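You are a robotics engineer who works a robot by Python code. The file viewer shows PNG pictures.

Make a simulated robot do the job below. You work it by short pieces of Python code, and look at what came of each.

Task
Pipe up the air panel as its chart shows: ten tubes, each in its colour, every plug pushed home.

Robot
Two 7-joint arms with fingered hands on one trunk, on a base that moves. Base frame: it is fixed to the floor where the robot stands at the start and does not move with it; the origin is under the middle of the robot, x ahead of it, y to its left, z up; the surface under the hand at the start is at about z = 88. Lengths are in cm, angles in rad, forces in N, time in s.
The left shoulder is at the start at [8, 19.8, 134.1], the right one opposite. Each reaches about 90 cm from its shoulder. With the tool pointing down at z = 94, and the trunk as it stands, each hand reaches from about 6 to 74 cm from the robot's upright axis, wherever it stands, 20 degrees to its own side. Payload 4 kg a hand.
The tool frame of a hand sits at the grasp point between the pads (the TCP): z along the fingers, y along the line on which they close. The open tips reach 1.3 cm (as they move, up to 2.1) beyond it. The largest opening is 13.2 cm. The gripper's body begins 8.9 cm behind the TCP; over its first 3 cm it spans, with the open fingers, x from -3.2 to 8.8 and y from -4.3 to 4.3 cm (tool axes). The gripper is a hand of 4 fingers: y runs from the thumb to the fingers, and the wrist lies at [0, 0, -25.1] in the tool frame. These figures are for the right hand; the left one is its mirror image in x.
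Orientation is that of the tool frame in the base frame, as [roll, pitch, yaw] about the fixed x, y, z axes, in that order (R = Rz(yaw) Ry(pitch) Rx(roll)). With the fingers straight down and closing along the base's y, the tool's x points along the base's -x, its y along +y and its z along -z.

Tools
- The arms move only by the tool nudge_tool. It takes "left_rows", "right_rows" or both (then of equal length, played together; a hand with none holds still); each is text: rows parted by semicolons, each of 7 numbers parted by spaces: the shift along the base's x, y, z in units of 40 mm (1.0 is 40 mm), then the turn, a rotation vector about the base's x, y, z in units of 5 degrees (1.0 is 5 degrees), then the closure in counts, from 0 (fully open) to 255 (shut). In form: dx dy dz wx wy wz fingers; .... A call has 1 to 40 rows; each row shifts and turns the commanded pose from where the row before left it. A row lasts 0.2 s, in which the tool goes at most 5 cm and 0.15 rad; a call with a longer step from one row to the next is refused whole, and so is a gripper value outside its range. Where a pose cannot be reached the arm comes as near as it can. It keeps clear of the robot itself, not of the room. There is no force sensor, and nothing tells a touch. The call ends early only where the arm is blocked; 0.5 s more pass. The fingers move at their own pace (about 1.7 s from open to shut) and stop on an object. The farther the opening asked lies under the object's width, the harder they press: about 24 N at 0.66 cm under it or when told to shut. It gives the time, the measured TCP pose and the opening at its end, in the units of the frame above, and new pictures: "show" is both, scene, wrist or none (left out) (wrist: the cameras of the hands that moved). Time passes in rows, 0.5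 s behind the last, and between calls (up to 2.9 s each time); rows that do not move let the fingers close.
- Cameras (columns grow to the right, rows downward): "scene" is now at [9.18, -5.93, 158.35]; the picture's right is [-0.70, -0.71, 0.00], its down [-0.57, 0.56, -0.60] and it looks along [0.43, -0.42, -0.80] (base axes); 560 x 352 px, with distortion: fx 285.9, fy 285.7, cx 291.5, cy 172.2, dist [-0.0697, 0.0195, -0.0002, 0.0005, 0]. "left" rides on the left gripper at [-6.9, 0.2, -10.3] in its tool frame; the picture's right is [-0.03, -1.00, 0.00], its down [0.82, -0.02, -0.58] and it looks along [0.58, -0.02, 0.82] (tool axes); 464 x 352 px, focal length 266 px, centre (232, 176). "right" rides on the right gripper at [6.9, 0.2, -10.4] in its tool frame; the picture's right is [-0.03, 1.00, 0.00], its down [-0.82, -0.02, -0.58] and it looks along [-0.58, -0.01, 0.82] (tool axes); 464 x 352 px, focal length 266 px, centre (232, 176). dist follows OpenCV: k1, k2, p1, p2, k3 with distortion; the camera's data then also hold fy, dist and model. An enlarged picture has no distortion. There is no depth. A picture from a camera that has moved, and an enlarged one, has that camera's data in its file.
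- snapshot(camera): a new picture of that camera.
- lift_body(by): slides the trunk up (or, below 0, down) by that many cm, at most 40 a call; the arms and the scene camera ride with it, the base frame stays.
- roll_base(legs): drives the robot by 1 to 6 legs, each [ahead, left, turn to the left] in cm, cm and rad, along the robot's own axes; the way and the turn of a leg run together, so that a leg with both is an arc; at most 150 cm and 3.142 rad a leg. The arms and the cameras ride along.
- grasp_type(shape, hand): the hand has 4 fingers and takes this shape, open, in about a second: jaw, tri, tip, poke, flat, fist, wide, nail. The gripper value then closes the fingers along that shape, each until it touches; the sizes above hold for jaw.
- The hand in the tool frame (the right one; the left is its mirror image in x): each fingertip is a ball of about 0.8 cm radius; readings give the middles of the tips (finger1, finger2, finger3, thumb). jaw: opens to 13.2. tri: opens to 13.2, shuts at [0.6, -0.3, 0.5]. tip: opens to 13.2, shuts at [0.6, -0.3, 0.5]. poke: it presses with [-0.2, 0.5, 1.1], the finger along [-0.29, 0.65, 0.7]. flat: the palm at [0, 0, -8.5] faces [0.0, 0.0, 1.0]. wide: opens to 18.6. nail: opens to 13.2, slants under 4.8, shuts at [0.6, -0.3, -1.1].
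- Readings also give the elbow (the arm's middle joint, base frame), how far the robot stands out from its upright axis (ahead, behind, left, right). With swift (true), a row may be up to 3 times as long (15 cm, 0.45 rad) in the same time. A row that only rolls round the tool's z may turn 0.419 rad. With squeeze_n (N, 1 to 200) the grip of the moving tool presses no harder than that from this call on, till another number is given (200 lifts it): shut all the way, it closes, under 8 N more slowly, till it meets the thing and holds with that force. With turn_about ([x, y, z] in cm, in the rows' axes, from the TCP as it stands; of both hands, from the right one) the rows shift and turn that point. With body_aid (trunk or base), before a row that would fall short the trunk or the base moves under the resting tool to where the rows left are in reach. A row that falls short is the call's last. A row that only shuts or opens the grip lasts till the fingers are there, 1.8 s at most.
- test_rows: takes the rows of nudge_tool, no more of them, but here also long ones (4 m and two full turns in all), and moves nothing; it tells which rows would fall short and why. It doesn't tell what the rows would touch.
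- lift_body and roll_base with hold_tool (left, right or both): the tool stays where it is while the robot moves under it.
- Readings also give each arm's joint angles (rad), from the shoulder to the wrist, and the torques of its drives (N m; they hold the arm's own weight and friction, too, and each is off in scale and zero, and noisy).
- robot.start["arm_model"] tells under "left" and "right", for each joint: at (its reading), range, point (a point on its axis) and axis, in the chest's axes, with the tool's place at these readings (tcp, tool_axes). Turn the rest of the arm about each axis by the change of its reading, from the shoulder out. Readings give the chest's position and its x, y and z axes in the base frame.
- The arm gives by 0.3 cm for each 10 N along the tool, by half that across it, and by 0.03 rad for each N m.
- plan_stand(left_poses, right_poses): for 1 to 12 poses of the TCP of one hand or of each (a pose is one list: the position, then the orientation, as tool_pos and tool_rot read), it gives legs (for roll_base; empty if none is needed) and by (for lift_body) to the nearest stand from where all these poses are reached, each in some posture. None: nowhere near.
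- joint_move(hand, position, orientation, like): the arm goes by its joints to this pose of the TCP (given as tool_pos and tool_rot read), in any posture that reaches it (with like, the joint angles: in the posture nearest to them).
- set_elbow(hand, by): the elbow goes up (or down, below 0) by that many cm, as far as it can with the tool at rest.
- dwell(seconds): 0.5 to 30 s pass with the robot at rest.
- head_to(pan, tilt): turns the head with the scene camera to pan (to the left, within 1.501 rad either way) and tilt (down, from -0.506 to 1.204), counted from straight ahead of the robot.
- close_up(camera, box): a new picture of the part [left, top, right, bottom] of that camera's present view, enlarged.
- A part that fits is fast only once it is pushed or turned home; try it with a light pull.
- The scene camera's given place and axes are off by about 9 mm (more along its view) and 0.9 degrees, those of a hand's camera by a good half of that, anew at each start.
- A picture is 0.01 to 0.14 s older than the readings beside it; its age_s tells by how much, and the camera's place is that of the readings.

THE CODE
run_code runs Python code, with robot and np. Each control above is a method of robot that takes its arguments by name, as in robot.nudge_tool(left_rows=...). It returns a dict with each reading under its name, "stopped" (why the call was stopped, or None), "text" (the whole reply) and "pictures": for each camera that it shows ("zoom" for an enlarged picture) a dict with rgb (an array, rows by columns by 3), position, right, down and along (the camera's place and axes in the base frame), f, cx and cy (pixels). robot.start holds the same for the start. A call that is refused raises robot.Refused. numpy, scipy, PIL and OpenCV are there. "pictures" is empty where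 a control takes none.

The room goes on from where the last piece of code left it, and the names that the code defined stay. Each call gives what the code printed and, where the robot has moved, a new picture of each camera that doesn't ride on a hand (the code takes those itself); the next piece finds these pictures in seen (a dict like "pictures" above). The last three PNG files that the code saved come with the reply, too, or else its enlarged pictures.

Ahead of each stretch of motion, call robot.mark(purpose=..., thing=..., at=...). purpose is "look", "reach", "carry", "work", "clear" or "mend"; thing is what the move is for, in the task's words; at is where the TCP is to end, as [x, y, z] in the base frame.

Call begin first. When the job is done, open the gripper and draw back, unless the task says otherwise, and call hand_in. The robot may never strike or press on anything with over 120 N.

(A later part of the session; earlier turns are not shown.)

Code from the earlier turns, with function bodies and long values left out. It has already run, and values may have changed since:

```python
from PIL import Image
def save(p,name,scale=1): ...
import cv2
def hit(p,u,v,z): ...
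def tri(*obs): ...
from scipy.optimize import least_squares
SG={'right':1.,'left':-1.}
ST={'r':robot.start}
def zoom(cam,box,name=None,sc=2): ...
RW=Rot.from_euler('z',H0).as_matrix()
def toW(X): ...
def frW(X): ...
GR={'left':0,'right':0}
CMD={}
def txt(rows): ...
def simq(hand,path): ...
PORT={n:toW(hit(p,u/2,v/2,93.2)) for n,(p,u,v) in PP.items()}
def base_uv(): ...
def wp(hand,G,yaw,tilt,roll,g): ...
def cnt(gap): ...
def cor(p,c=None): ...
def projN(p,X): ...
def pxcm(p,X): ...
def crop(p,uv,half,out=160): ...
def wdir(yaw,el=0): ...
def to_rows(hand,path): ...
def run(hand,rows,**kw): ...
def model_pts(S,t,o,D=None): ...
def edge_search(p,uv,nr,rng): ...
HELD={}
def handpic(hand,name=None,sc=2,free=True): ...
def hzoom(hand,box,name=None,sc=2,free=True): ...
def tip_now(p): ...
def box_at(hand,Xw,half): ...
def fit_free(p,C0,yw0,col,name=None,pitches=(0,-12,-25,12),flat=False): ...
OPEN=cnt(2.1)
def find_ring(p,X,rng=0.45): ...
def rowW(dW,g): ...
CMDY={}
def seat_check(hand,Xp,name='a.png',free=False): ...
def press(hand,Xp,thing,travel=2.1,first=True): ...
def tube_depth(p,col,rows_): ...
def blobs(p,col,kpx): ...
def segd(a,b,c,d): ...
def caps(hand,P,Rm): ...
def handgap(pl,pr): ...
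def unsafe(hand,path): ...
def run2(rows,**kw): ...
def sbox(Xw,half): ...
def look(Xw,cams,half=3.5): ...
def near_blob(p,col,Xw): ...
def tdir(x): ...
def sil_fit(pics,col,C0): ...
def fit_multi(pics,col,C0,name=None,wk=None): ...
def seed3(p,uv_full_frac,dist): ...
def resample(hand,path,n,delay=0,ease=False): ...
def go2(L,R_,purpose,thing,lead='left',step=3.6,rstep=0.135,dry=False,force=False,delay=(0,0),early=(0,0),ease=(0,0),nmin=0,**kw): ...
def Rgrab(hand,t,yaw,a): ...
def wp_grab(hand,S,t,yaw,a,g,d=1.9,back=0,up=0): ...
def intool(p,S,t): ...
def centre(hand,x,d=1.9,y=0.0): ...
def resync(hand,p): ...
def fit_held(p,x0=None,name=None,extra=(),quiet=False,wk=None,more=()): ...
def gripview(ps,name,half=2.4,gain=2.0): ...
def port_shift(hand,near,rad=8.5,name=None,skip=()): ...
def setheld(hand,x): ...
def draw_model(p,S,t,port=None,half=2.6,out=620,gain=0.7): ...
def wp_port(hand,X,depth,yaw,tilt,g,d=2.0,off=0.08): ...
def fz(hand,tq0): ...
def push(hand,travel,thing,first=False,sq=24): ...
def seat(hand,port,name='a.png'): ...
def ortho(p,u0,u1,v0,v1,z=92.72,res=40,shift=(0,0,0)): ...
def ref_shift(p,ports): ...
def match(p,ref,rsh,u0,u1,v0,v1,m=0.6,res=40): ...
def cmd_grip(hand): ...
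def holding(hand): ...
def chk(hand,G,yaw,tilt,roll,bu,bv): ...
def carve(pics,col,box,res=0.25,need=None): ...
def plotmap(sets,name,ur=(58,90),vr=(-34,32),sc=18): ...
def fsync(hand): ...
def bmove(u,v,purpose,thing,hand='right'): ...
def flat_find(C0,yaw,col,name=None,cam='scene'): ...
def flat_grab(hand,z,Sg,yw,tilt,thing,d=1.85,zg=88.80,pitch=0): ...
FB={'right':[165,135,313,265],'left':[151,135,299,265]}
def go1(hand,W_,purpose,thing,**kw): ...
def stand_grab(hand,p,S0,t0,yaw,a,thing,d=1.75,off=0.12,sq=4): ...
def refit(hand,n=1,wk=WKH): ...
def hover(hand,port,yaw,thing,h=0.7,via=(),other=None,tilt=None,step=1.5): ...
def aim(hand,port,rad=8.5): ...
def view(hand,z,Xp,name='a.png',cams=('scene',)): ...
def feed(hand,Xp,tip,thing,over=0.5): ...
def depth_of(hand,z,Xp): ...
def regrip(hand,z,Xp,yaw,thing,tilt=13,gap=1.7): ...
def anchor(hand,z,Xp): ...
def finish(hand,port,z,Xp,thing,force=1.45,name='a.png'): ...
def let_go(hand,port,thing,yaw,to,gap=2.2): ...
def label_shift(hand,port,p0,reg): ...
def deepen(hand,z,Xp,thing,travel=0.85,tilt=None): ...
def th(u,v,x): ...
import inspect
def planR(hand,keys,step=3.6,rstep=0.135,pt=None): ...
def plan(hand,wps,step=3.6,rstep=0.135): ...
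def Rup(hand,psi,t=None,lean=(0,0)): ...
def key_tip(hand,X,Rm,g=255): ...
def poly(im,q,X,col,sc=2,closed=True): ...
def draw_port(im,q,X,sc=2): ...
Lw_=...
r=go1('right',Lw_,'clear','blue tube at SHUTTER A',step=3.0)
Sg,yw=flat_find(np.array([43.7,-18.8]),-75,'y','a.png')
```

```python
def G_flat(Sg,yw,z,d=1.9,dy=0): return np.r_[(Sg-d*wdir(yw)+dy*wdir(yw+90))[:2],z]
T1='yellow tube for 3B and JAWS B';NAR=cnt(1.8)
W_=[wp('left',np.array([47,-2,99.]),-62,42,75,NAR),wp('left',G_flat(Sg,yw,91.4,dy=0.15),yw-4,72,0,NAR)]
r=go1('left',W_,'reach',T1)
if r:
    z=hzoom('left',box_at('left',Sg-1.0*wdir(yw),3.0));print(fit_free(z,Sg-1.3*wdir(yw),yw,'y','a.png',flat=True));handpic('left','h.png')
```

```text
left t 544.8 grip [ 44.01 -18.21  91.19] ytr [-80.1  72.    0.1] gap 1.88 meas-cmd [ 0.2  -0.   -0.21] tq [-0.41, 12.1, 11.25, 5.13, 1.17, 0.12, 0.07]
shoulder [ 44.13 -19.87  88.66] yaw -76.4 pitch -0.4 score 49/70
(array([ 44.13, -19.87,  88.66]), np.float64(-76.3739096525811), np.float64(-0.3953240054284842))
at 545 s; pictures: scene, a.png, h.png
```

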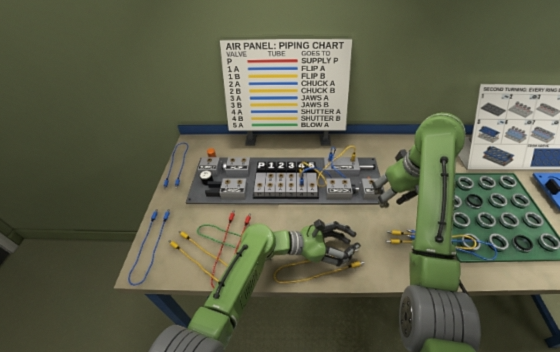

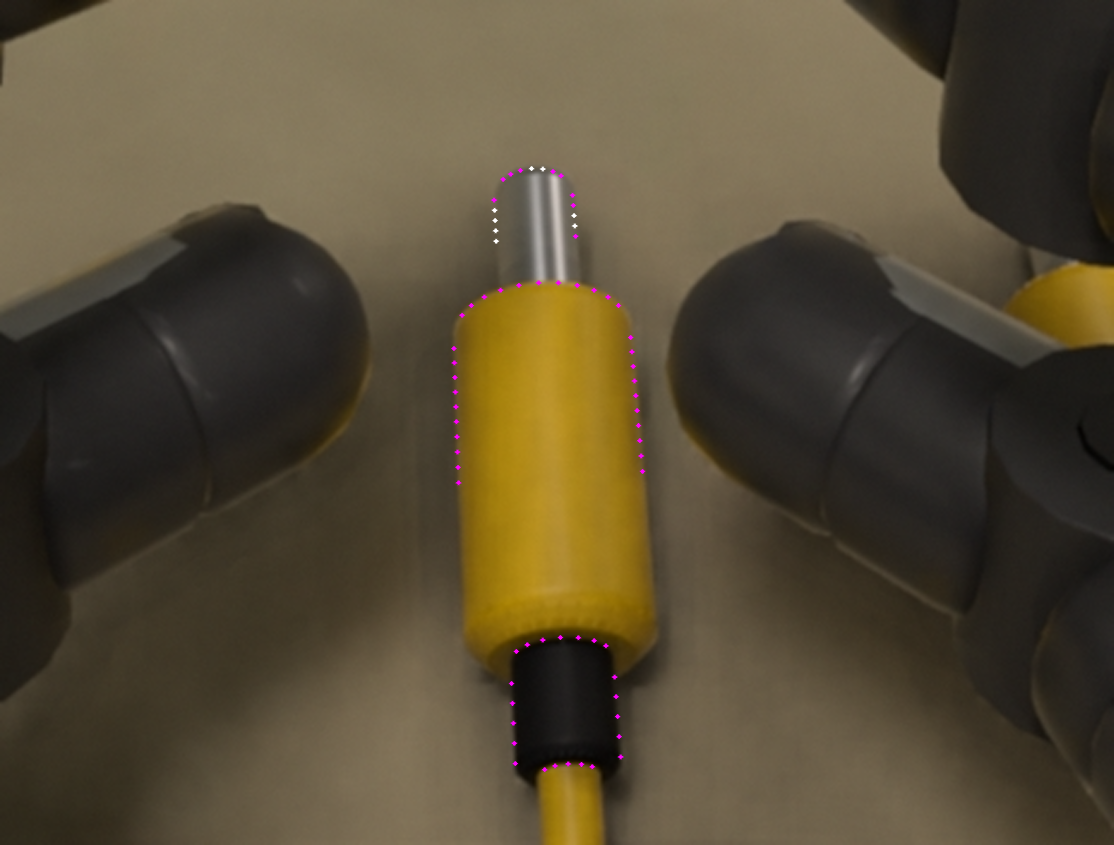

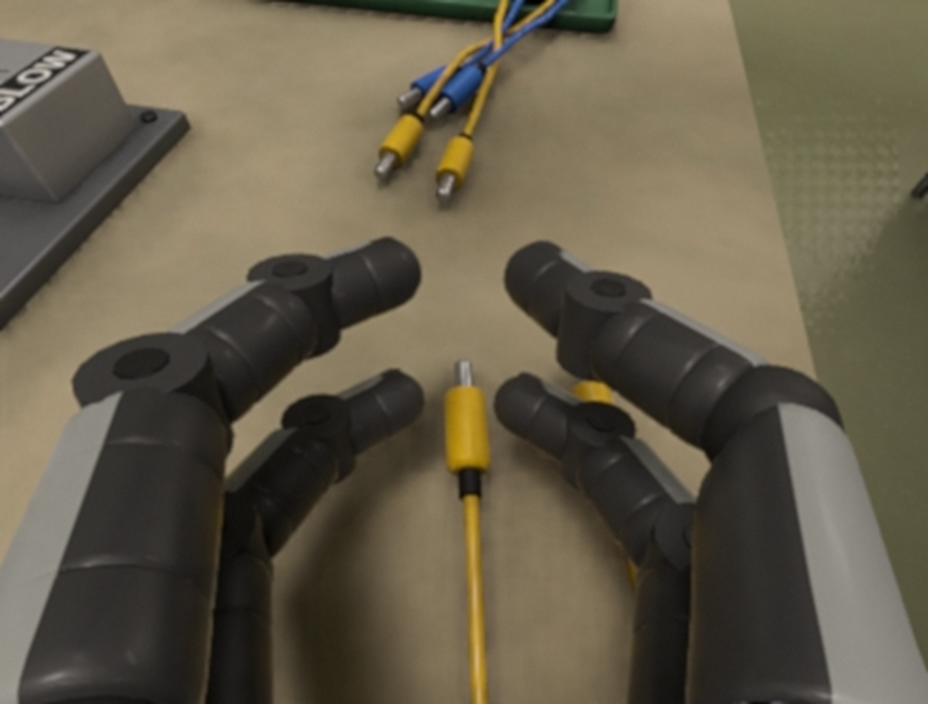

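```python
def flat_grab2(hand,z,Sg,yw,tilt,thing,d=1.85,zg=88.80,dy=0,dyaw=0,sq=4):
    resync(hand,z);t=wdir(yw);tq=np.array(ST['r'][hand+'_joint torques'])
    W_=[wp(hand,G_flat(Sg,yw,zg+0.7,d,dy),yw+dyaw,tilt,0,GR[hand]),wp(hand,G_flat(Sg,yw,zg,d,dy),yw+dyaw,tilt,0,GR[hand])]
    if not go1(hand,W_,'reach',thing,step=1.0): return False
    z=hzoom(hand,FB[hand]);fit_held(z,intool(z,Sg,t),'a.png');h=HELD[hand];print('F',fz(hand,tq).round(1))
    if h['q']<0.55 or h['x'][1]>0.4 or abs(h['x'][2])>0.55: return False
    dv=centre(hand,h['x'],d=d);dv[2]=-np.clip(h['x'][1]-0.12,0,0.2)
    robot.mark(purpose='reach',thing=thing,at=list((CMD[hand][0]+dv).round(1)))
    run(hand,([np.r_[dv/4,0,0,0,GR[hand]]] if np.linalg.norm(dv)>0.15 else [])+[rowW([0,0,0],255)],squeeze_n=sq)
    z=hzoom(hand,FB[hand],free=False);fit_held(z,[d,0.15,0,h['x'][3],h['x'][4]],'a.png',wk=[1,1,0.6,1,1,1,1]);print(ST['r'][hand+'_fingertips'][1:3]);return holding(hand)
Sg=np.array([44.13,-19.87,88.66]);yw=-76.4
print(flat_grab2('left',z,Sg,yw,72,T1,dy=0.12,dyaw=-3))
```

```text
left t 546.5 grip [ 43.75 -18.03  88.89] ytr [-79.2  72.2  -0. ] gap 1.78 meas-cmd [-0.06  0.02  0.09] tq [0.72, 9.91, 9.79, 4.25, 0.67, -0.06, 0.0]
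in tool: d 1.83 off 0.19 y -0.05 a 17.9 b 2.9
left held: d 1.92 off 0.23 y -0.07 a 17.4 b 2.9 q 0.71
F [ 1.3 -3.8  1.3]
left held: d 1.96 off 0.30 y -0.03 a 18.5 b 2.7 q 0.70
[[1.88, 1.18, 0.63], [1.76, -1.2, 0.63]]
True
at 548 s; pictures: scene, a.png
```

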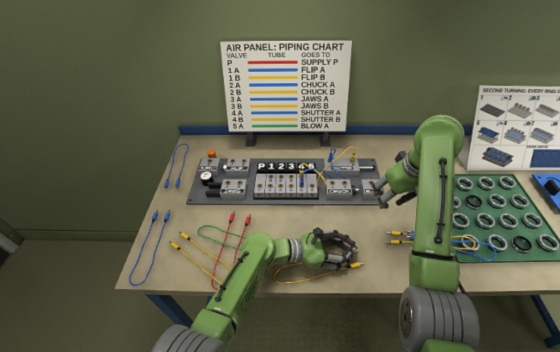

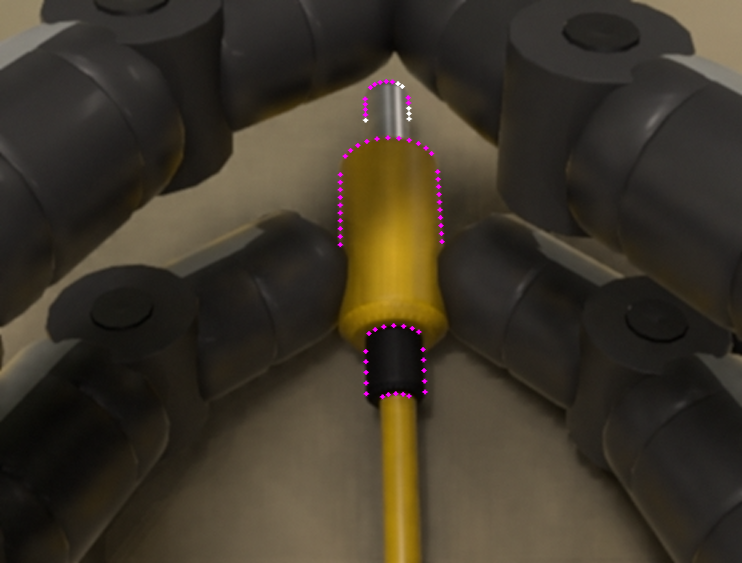

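```python
g0=cmd_grip('left');fsync('left');CMDY['left']=[-79.4,72,0]
W_=[wp('left',g0+[0,0,2.5],-79,73,0,255),wp('left',np.array([46,-16,106.]),-77,100,0,255),wp('left',np.array([50,-13,124.]),-75,130,3,255),wp('left',np.array([53,-11,133.]),-75,142,5,255)]
r=go1('left',W_,'carry',T1,step=2.6,ease=(1,0))
print(ST['r']['left_fingertips'][1:3])
zs=zoom('scene',[240,130,440,290],'a.png',2);z=refit('left')
```

```text
left t 554.7 grip [ 53.   -11.   133.01] ytr [-75.1 142.1   5.2] gap 0.08 meas-cmd [-0.   -0.    0.01] tq [0.61, 14.46, 11.61, 5.76, 0.83, 0.13, 0.04]
[[1.88, 1.18, 0.63], [1.76, -1.2, 0.63]]
left held: d 1.86 off 0.14 y -0.00 a 19.7 b 2.3 q 0.82
at 556 s; pictures: scene, a.png
```

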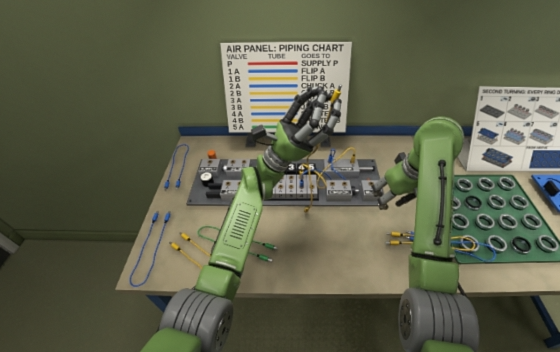

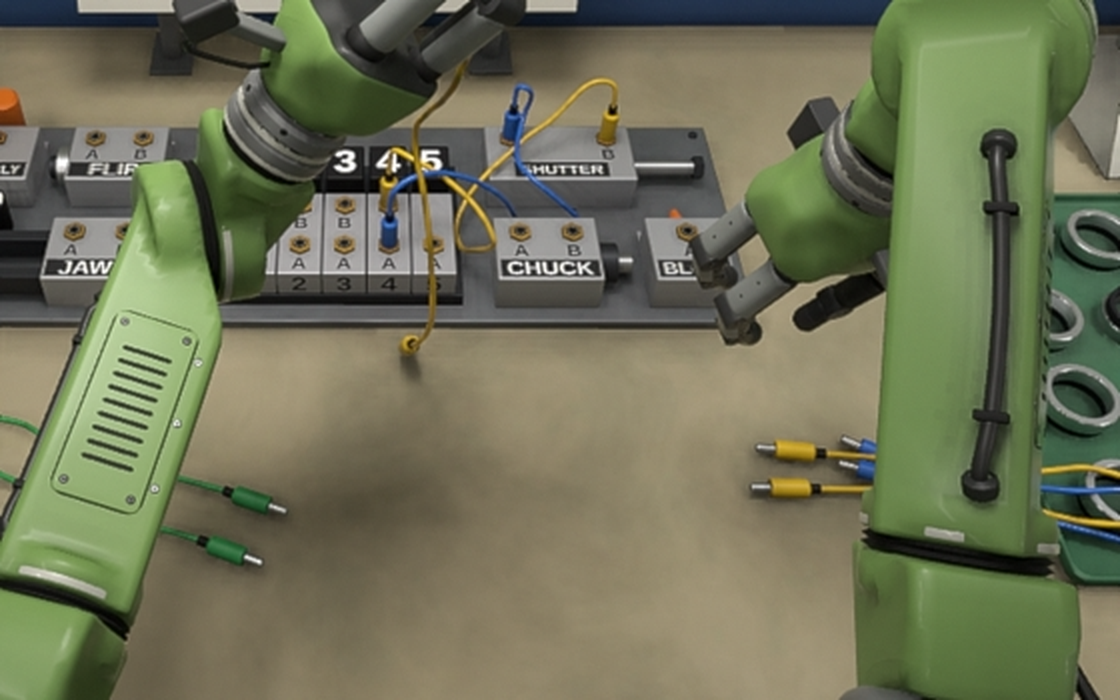

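```python
q=cor(zs);C0=toW(hit(q,409/2,346/2,90.4));print(C0)
p=handpic('right','h.png');ps=look(C0,['scene'],3);save(ps[0],'b.png',1)
print(projN(cor(p),frW(C0)))
```

```text
[57.87 -6.95 90.4 ]
[[392.63 141.27]]
at 556 s; pictures: h.png, b.png
```

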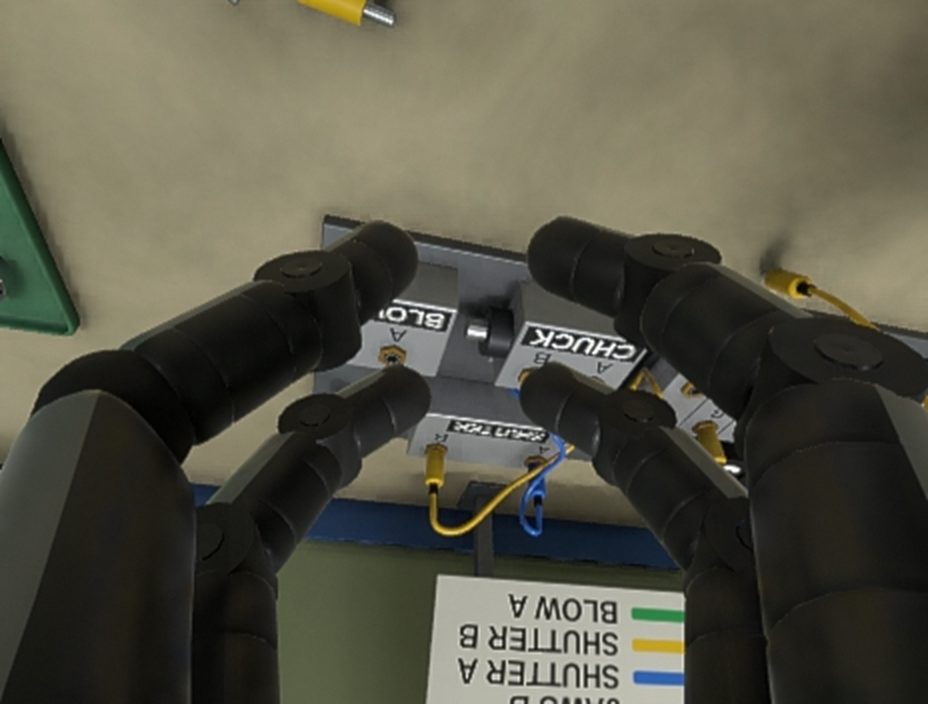

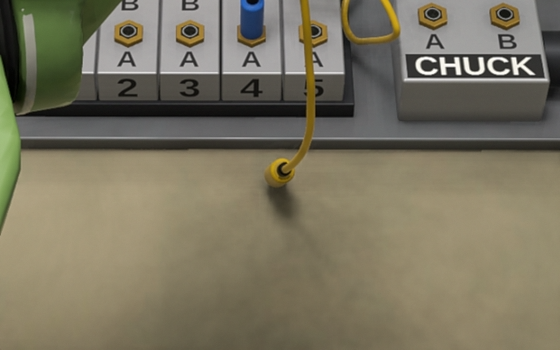

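```python
C0=toW(tri((cor(zs),409/2,346/2),(cor(p),788/2,282/2))[0] if isinstance(tri((cor(zs),409/2,346/2),(cor(p),788/2,282/2)),tuple) else tri((cor(zs),409/2,346/2),(cor(p),788/2,282/2)));print(C0)
ps=look(C0,['right','scene']);S0,t0=fit_multi(ps,'y',C0,'a.png')
```

```text
[57.74 -6.95 90.53]
shoulder [58.69 -6.35 89.08] axis [ 0.5   0.34 -0.8 ] tip [59.32 -5.92 88.06] lean 37 cam shifts [-0.   -0.   -0.    0.21  0.49  0.04]
at 556 s; pictures: a.png
```

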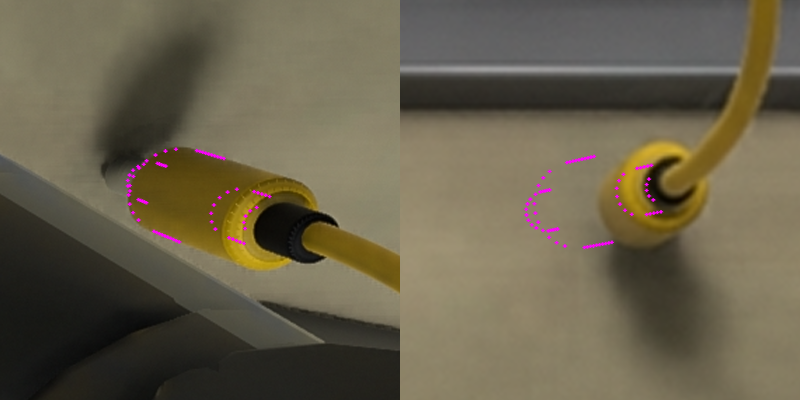

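```python
r=go2([wp('left',np.array([55.3,-9.0,134.0]),-75,142,5,255)],[wp('right',np.array([49.5,-15,96.]),20,18,180,cnt(2.1)),wp('right',np.array([51,-10.5,92.2]),20,18,180,cnt(2.1))],'reach',T1,lead='right',step=2.8)
p=handpic('right','h.png');zs=zoom('scene',[270,170,350,240],'a.png',1)
```

```text
left t 558.8 grip [ 55.37  -9.14 133.94] ytr [-75.1 142.1   5.2] gap 0.08 meas-cmd [ 0.06 -0.14 -0.06] tq [-0.06, 15.53, 11.31, 5.82, 0.92, 0.12, 0.01]
right t 558.8 grip [ 51.24 -10.39  92.09] ytr [ 19.7  17.8 180.3] gap 2.14 meas-cmd [ 0.24  0.11 -0.1 ] tq [0.02, 11.72, 12.12, 6.39, -0.02, 0.23, 0.03]
at 559 s; pictures: scene, h.png, a.png
```

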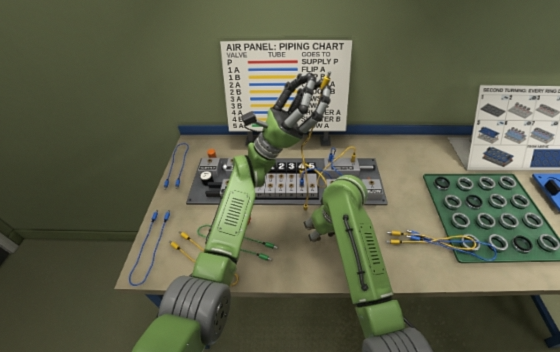

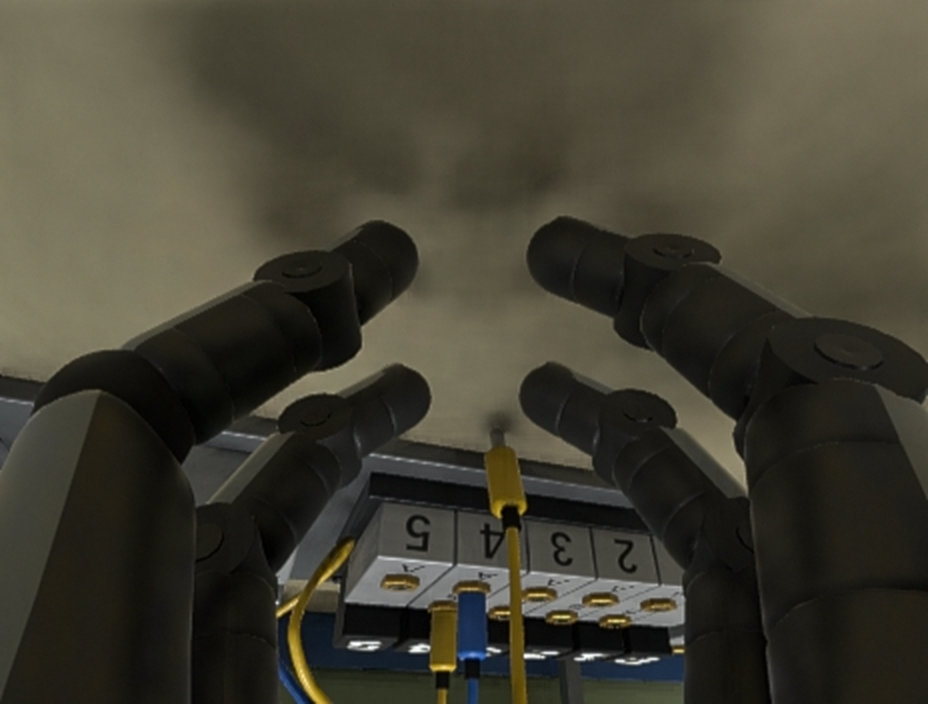

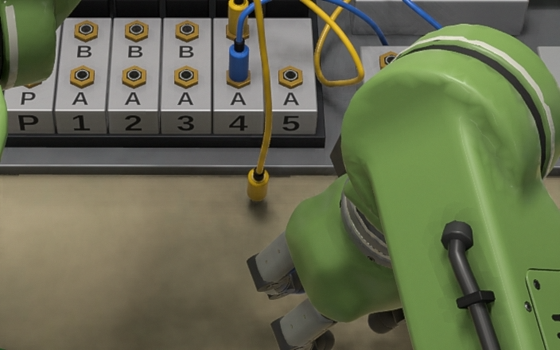

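```python
def tri2(a,b):
    o=tri(a,b);return toW(o[0] if isinstance(o,tuple) else o)
C0=tri2((cor(zs),258,186),(cor(p),506/2,482/2));print(C0)
ps=look(C0,['right','scene']);S0,t0=fit_multi(ps,'y',C0,'a.png')
```

```text
[58.33 -6.71 90.77]
shoulder [58.78 -6.67 89.58] axis [ 0.44  0.1  -0.89] tip [59.34 -6.54 88.43] lean 27 cam shifts [-0.   -0.    0.    0.04  0.   -0.03]
at 559 s; pictures: a.png
```

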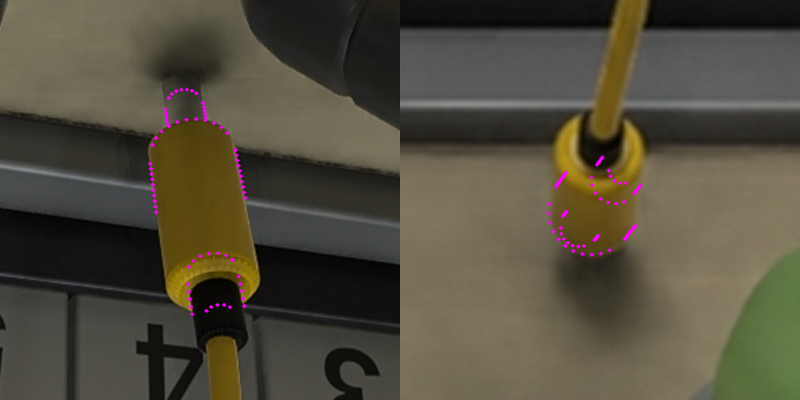

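```python
def fit_multi2(pics,col,C0,name=None,wk=None):
    C,t=sil_fit(pics,col,np.array(C0,float));l0=t[:2]/-t[2];best=None;q0=[cor(p) for p in pics]
    def one(x):
        qs=[dict(q) for q in q0];y=np.r_[x,np.zeros(3*len(pics))]
        for rg in (0.16,0.08,0.05):
            T=[]
            for i,(p,q) in enumerate(zip(pics,qs)):
                S,t=frW(y[:3])+y[5+3*i:8+3*i],RW@tdir(y[3:5]);k=pxcm(q,S);P,N,K=model_pts(S,t,q['position']);uv=projN(q,P);tg=projN(q,P+0.01*N)-uv;tg/=np.linalg.norm(tg,axis=1)[:,None]
                nr=np.stack([tg[:,1],-tg[:,0]],1);off,w=edge_search(p,uv,nr,max(2.0,rg*k));T.append((uv+off[:,None]*nr,nr,w*(1 if wk is None else np.array(wk)[K]),k))
            def f(y,parts=False):
                out=[];sc=0
                for i,(q,(tar,nr,w,k)) in enumerate(zip(qs,T)):
                    e=y[5+3*i:8+3*i];P,_,_=model_pts(frW(y[:3])+e,RW@tdir(y[3:5]),q['position']);r_=((projN(q,P)-tar)*nr).sum(1)/k/0.015;out+=[r_*w,e/(0.02 if i==0 else 0.12)];sc+=(w/(1+(r_/1.5)**2)).sum()/len(w)
                return sc/len(qs) if parts else np.concatenate(out)
            y=least_squares(f,y,loss='cauchy',f_scale=max(1,rg*15),x_scale=0.05,max_nfev=25).x
        return f(y,True),y
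    for dl in [(0,0),(-.15,0),(.15,0),(0,.15),(0,-.15),(-.3,0),(.3,0),(0,.3),(0,-.3)]:
        l=l0+dl;sc,y=one(np.r_[C+1.3*tdir(l),l])
        if best is None or sc>best[0]: best=(sc,y)
        if sc>0.68: break
    sc,y=best;S,t=y[:3],tdir(y[3:5]);print('shoulder',S,'axis',t,'tip',S+1.28*t,'lean %.0f q %.2f'%(np.degrees(np.arccos(-t[2])),sc),y[8:])
    if name:
        ims=[]
        for i,(p,q) in enumerate(zip(pics,q0)):
            Sb=frW(S)+y[5+3*i:8+3*i];k=pxcm(q,Sb);c=projN(q,Sb-1.1*RW@t)[0];im,back=crop(p,c,3*k,400);uv=(projN(q,model_pts(Sb,RW@t,q['position'])[0])-(c-3*k))*400/(6*k)
            for a in uv: cv2.circle(im,(int(a[0]*16-8),int(a[1]*16-8)),20,(255,0,255),-1,cv2.LINE_AA,4)
            ims.append(im)
        Image.fromarray(np.hstack(ims)).save(name)
    return S,t
S0,t0=fit_multi2(ps,'y',C0,'a.png')
```

```text
shoulder [59.01 -6.58 89.41] axis [ 0.39  0.08 -0.92] tip [59.51 -6.48 88.24] lean 23 q 0.50 [-0.12 -0.05  0.01]
at 559 s; pictures: a.png
```

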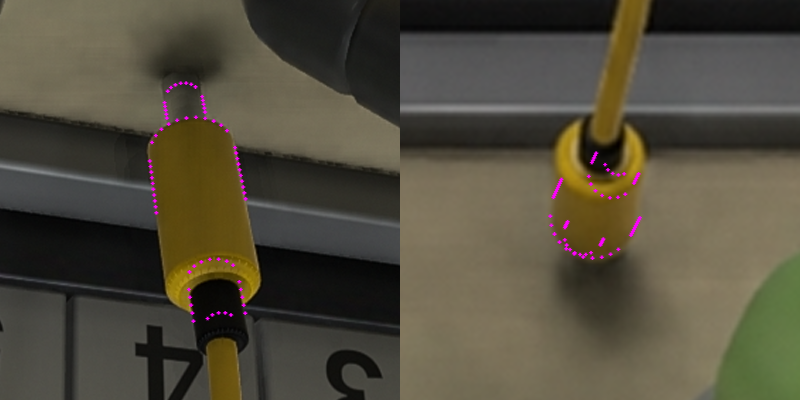

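```python
src=inspect.getsource(fit_multi2).replace("for dl in [(0,0),(-.15,0),(.15,0),(0,.15),(0,-.15),(-.3,0),(.3,0),(0,.3),(0,-.3)]:","for dl in [-l0*0.5,-l0,(0,0),-l0*0.75,-l0*0.25,-l0*1.25,-l0*1.5,(.15,0),(0,.15),(0,-.15),(-.15,0)]:").replace("if sc>0.68: break","if sc>0.66: break")
FM2SRC=src;exec(src)
S0,t0=fit_multi2(ps,'y',C0,'a.png')
```

```text
shoulder [58.97 -6.61 89.37] axis [ 0.25  0.01 -0.97] tip [59.28 -6.6  88.13] lean 14 q 0.66 [-0.01 -0.12 -0.14]
at 559 s; pictures: a.png
```

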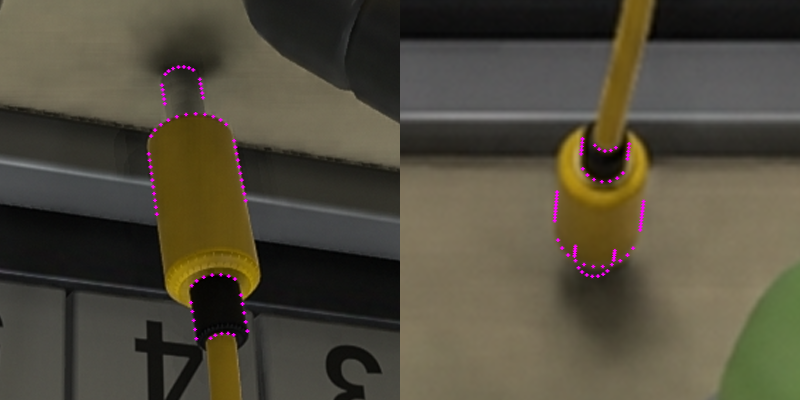

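```python
print(stand_grab('right',ps[0],S0,t0,15,15,T1,d=1.8,off=0.1))
```

```text
right t 561.2 grip [58.46 -6.52 91.1 ] ytr [  9.3  28.9 186.6] gap 2.14 meas-cmd [ 0.03  0.13 -0.01] tq [0.39, 14.98, 12.32, 5.82, -0.14, 0.4, -0.02]
in tool: d 1.76 off 0.11 y -0.06 a 14.8 b -0.3
right held: d 1.85 off -0.01 y -0.09 a 15.0 b -0.5 q 0.74
right held: d 1.75 off 0.10 y 0.06 a 14.6 b 0.6 q 0.77
[[-1.76, 1.23, 0.51], [-1.77, -1.17, 0.62]]
True
at 563 s; pictures: scene, a.png
```

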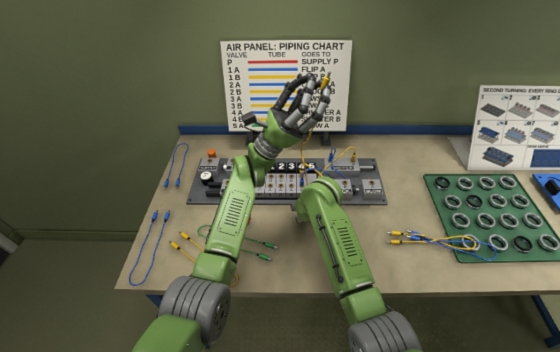

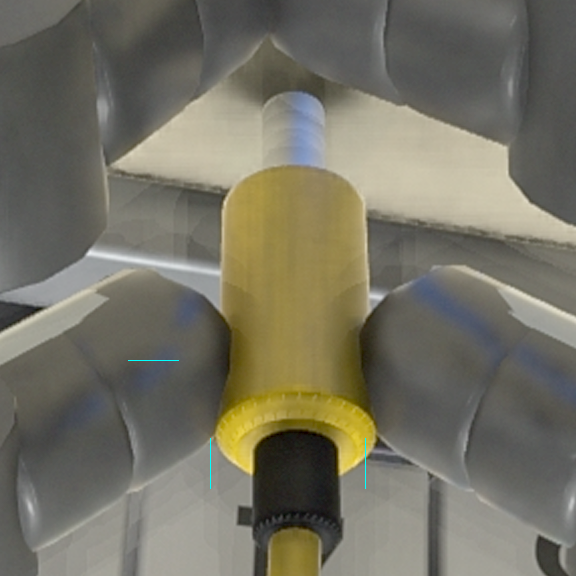

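```python
L=[wp('left',np.array([58,-3,128.]),-68,105,35,255),wp('left',np.array([61,11,117.]),-48,65,115,255),wp('left',np.array([63,23,106.]),-15,21,180,255)]
R_=[wp('right',np.array([58,-6,95.]),5,22,184,255),wp('right',np.array([58.5,-1.0,101.]),-25,15,180,255)]
r=go2(L,R_,'carry',T1,lead='right',step=3.0,rstep=0.125,delay=(0,4))
if r:
    print(ST['r']['left_fingertips'][1:3],ST['r']['right_fingertips'][1:3]);zl=refit('left');zr=refit('right');zs=zoom('scene',[200,110,360,230],'a.png',2);handpic('right','h.png');handpic('left','b.png')
```

```text
left t 570.0 grip [ 62.91  23.04 105.89] ytr [-15.5  21.3 179.8] gap 0.24 meas-cmd [-0.09  0.05 -0.12] tq [0.13, 17.19, 11.87, 6.0, 0.37, 0.28, 0.07]
right t 570.0 grip [ 58.48  -1.06 101.17] ytr [-26.1  14.6 181.2] gap 0.21 meas-cmd [-0.02 -0.07  0.18] tq [0.59, 20.23, 13.18, 5.92, -0.14, 0.06, -0.01]
[[1.88, 1.18, 0.63], [1.76, -1.2, 0.63]] [[-1.8, 1.39, 0.57], [-1.82, -1.05, 0.59]]
left held: d 2.05 off 0.45 y -0.00 a 21.7 b 2.0 q 0.87
right held: d 1.78 off 0.09 y 0.06 a 15.5 b -1.1 q 0.82
at 570 s; pictures: scene, a.png, h.png, b.png
```

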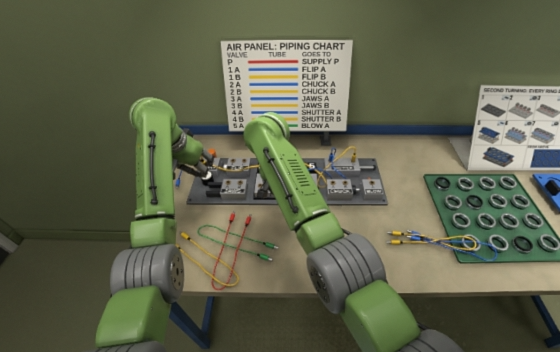

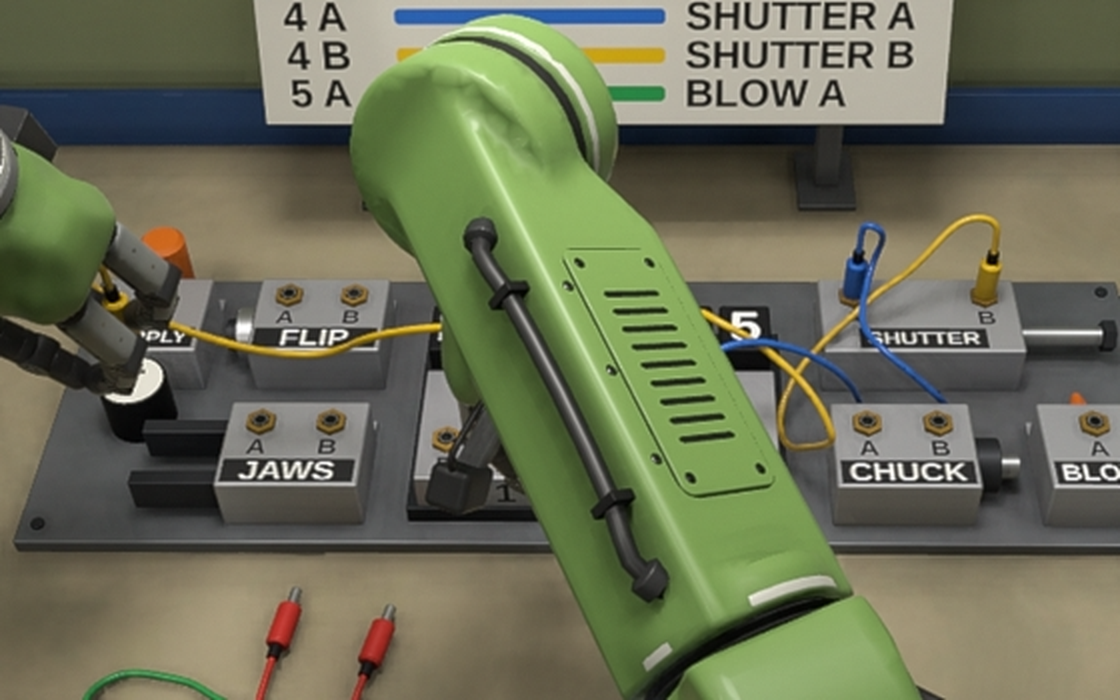

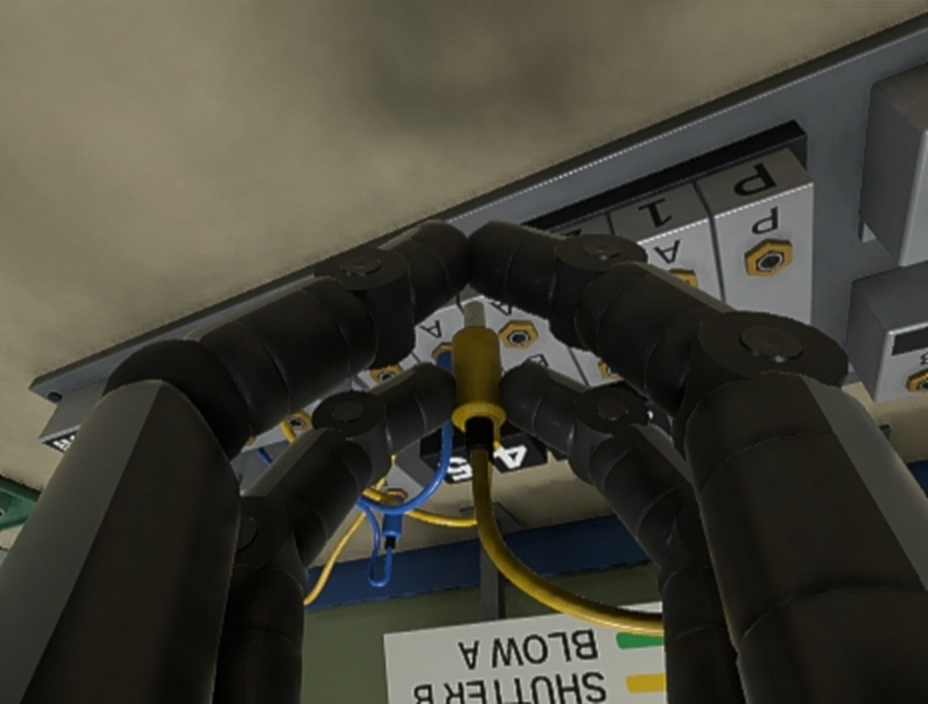

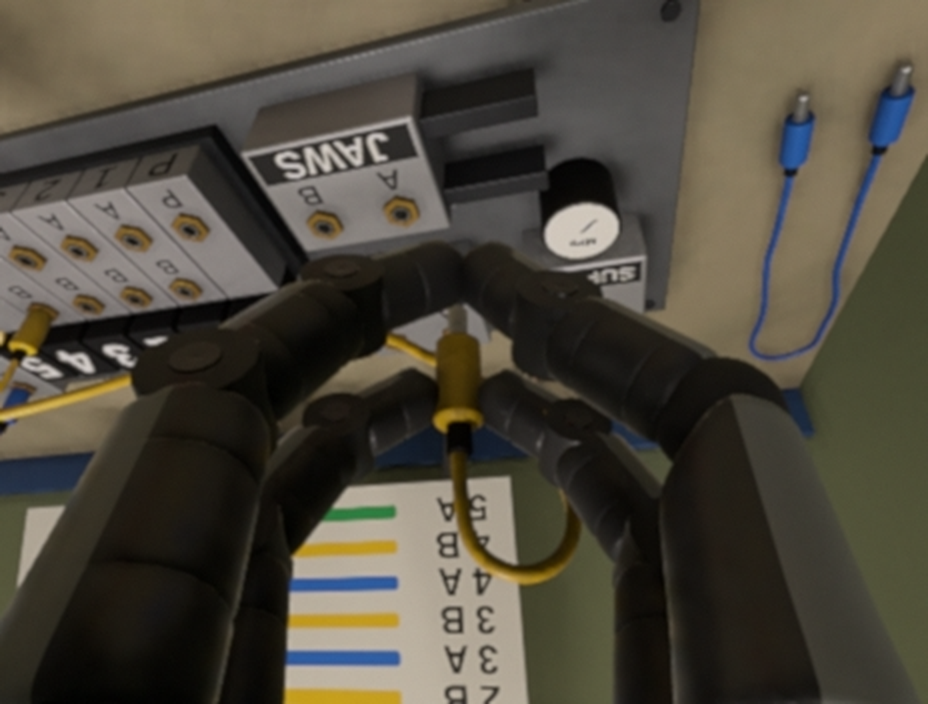

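```python
bmove(3.6,-2,'carry',T1,'right');zr=refit('right');print(cmd_grip('right'),cmd_grip('left'))
r=hover('right','3B',-25,T1)
if r: Xp,tip,t,ok=aim('right','3B');z=refit('right');view('right',z,Xp);handpic('right','h.png')
```

```text
base [  3.68  -2.03 135.81] [6.25, -26.93, -0.421]
right held: d 1.77 off 0.08 y 0.06 a 15.6 b -1.1 q 0.81
[ 68.83  -1.15 101.05] [ 73.42  22.9  105.73]
right t 576.4 grip [69.53 -2.33 96.94] ytr [-25.5  15.6 180.5] gap 0.21 meas-cmd [-0.11 -0.09  0.06] tq [-0.99, 19.15, 13.78, 6.45, -0.23, 0.06, 0.01]
right held: d 1.68 off -0.06 y 0.06 a 15.1 b -1.0 q 0.74
[('1A', array([0.02, 0.01])), ('2A', array([ 0.02, -0.  ])), ('3A', array([ 0.01, -0.01])), ('5A', array([ 0.01, -0.03])), ('1B', array([0.03, 0.01]))]
tip-port [-0.29 -0.02  0.89] axis [ 0.   -0.02 -1.  ] ports seen
right held: d 1.68 off -0.06 y 0.06 a 15.1 b -1.0 q 0.75
at 577 s; pictures: scene, a.png, h.png
```

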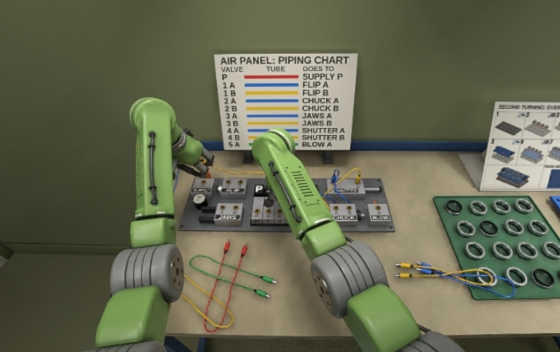

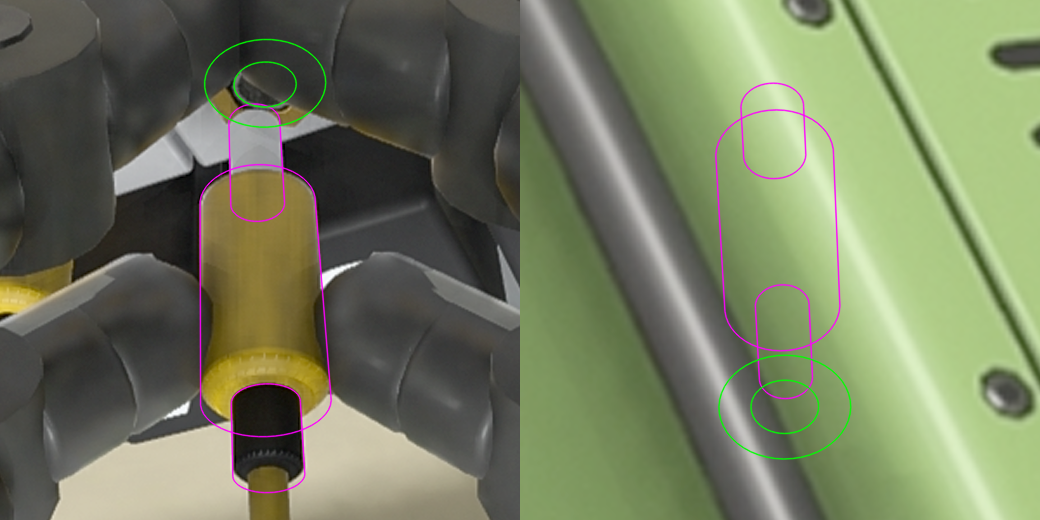

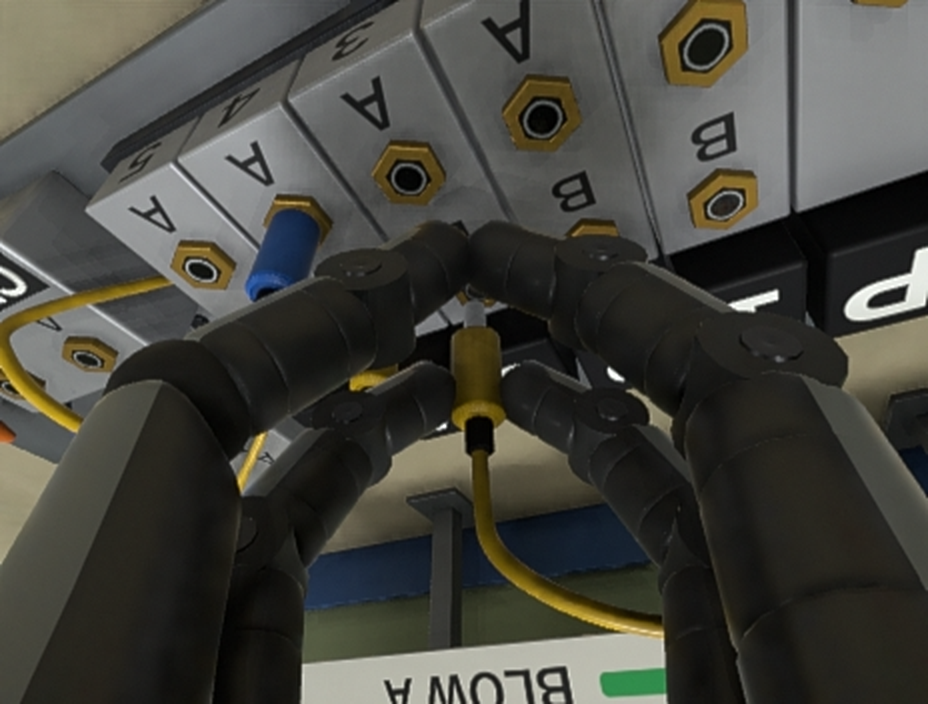

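```python
setheld('right',[1.76,0.06,0.06,15.5/30,-1.1/30]);tip,t=tip_now(z);print(tip-Xp)
z=feed('right',Xp,tip,T1,over=0.75);print('depth',depth_of('right',z,Xp),ST['r']['right_fingertips'][1:3],z['P']-CMD['right'][0]);view('right',z,Xp,cams=())
```

```text
[-0.2  -0.07  0.81]
right held: d 1.61 off -0.04 y 0.07 a 17.6 b -2.2 q 0.75
t 577.8 F [-1.1  0.   6. ] tip-port [-0.02  0.1  -0.41] axis [-0.04 -0.02 -1.  ]
depth 0.43226648555091174 [[-1.7, 1.28, 0.47], [-1.82, -1.05, 0.59]] [-0.02 -0.02  0.27]
at 578 s; pictures: scene, a.png
```

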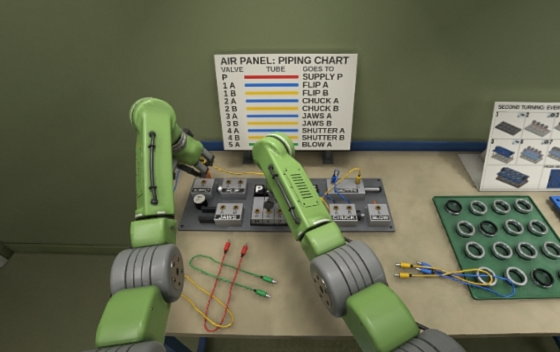

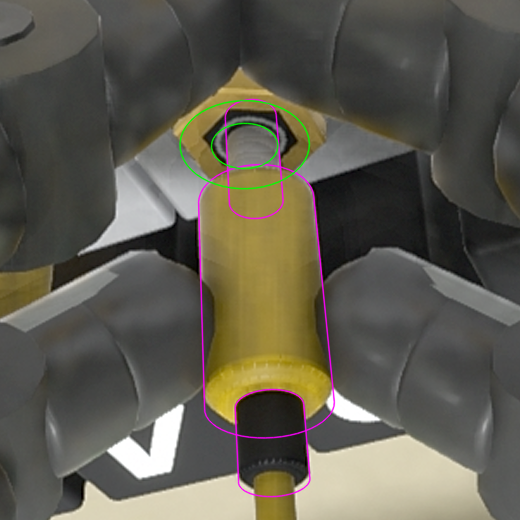

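```python
ok=finish('right','3B',z,Xp,T1,force=1.3);print(ok)
```

```text
in tool: d 1.64 off 0.00 y 0.07 a 17.6 b -2.2
anchored by 0.06, depth 0.45
pressed: lag 1.23 F [-1.8 -1.  18.1] tips [[-1.77, 1.06, 0.33], [-1.84, -1.11, 0.47]]
right held: d 1.44 off 0.05 y 0.01 a 14.7 b -2.6 q 0.70
depth by size 1.32, by port axis 1.40
right t 580.7 grip [69.67 -2.15 94.67] meas-cmd [-0.02  0.01 -0.18] F [ 0.6 -0.5 -2.2]
right held: d 1.56 off 0.08 y 0.04 a 13.9 b -1.5 q 0.73
depth by size 1.30, by port axis 1.33
True
at 581 s; pictures: scene, a.png
```

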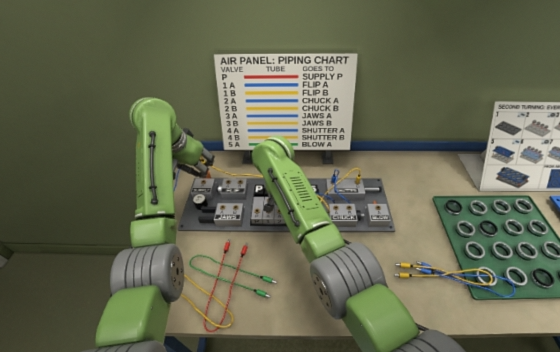

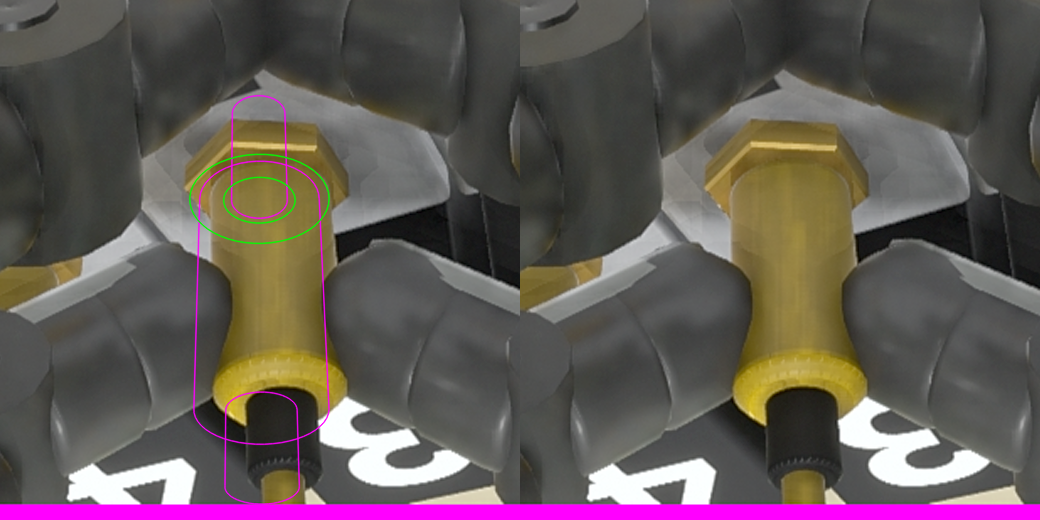

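```python
def hover2(hand,port,yaw,thing,h=0.7,via=(),other=None,step=2.2,delay=(0,0),tilt=None,**kw):
    """plug upright over the port; yaw = heading of the hand"""
    x=HELD[hand]['x'];lim=np.degrees(np.arcsin(np.clip((x[0]+(-0.07 if port in('1B','2B','3B') else 0.28))/3.6,0,1)))-1.5;a=min(x[3]*30,lim) if tilt is None else tilt
    b=np.radians(x[4]*30);a=np.radians(a);Rm=Rup(hand,yaw+180,np.array([np.sin(a)*SG[hand]*np.cos(b),np.sin(b),np.cos(a)*np.cos(b)]))
    K=[(np.array(v,float),Rm,255) for v in via]+[key_tip(hand,PORT[port]+[0,0,h+1.0],Rm),key_tip(hand,PORT[port]+[0,0,h],Rm)]
    return go2(*((K,other) if hand=='left' else (other,K)),'carry',thing,lead=hand,step=step,rstep=0.1,delay=delay,**kw)
zl=refit('left')
Lw_=let_go('right','3B',T1,-25,np.array([62,-22,106.]));g0=cmd_grip('right')
Lw_=[Lw_[0],wp('right',g0-4*wdir(-25)+[0,0,6.5],-20,16,180,cnt(2.1)),wp('right',np.array([62,-22,105.]),15,16,180,cnt(2.1))]
r=hover2('left','JB',0,T1,other=Lw_,delay=(7,0),via=[(70,17,101.5)])
if r: Xp,tip,t,ok=aim('left','JB');z=refit('left');view('left',z,Xp);zoom('scene',[200,140,330,240],'b.png',2)
```

```text
left held: d 2.02 off 0.39 y 0.01 a 21.5 b 2.1 q 0.68
left t 586.7 grip [66.69 14.56 97.28] ytr [  6.   21.8 185.7] gap 0.24 meas-cmd [-0.05 -0.09  0.14] tq [0.45, 12.71, 11.03, 5.82, 0.26, 0.18, -0.05]
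right t 586.7 grip [ 61.87 -22.17 104.62] ytr [ 14.7  16.2 180.1] gap 2.05 meas-cmd [-0.13 -0.16 -0.38] tq [-0.26, 12.37, 12.71, 5.79, 0.03, 0.16, -0.05]
left held: d 2.15 off 0.63 y 0.01 a 22.1 b 1.3 q 0.81
[('P', array([ 0.16, -0.03]))]
tip-port [-0.1  -0.02  0.73] axis [-0.01  0.01 -1.  ] ports seen
left held: d 2.15 off 0.64 y 0.00 a 22.1 b 1.3 q 0.81
at 587 s; pictures: scene, a.png, b.png
```

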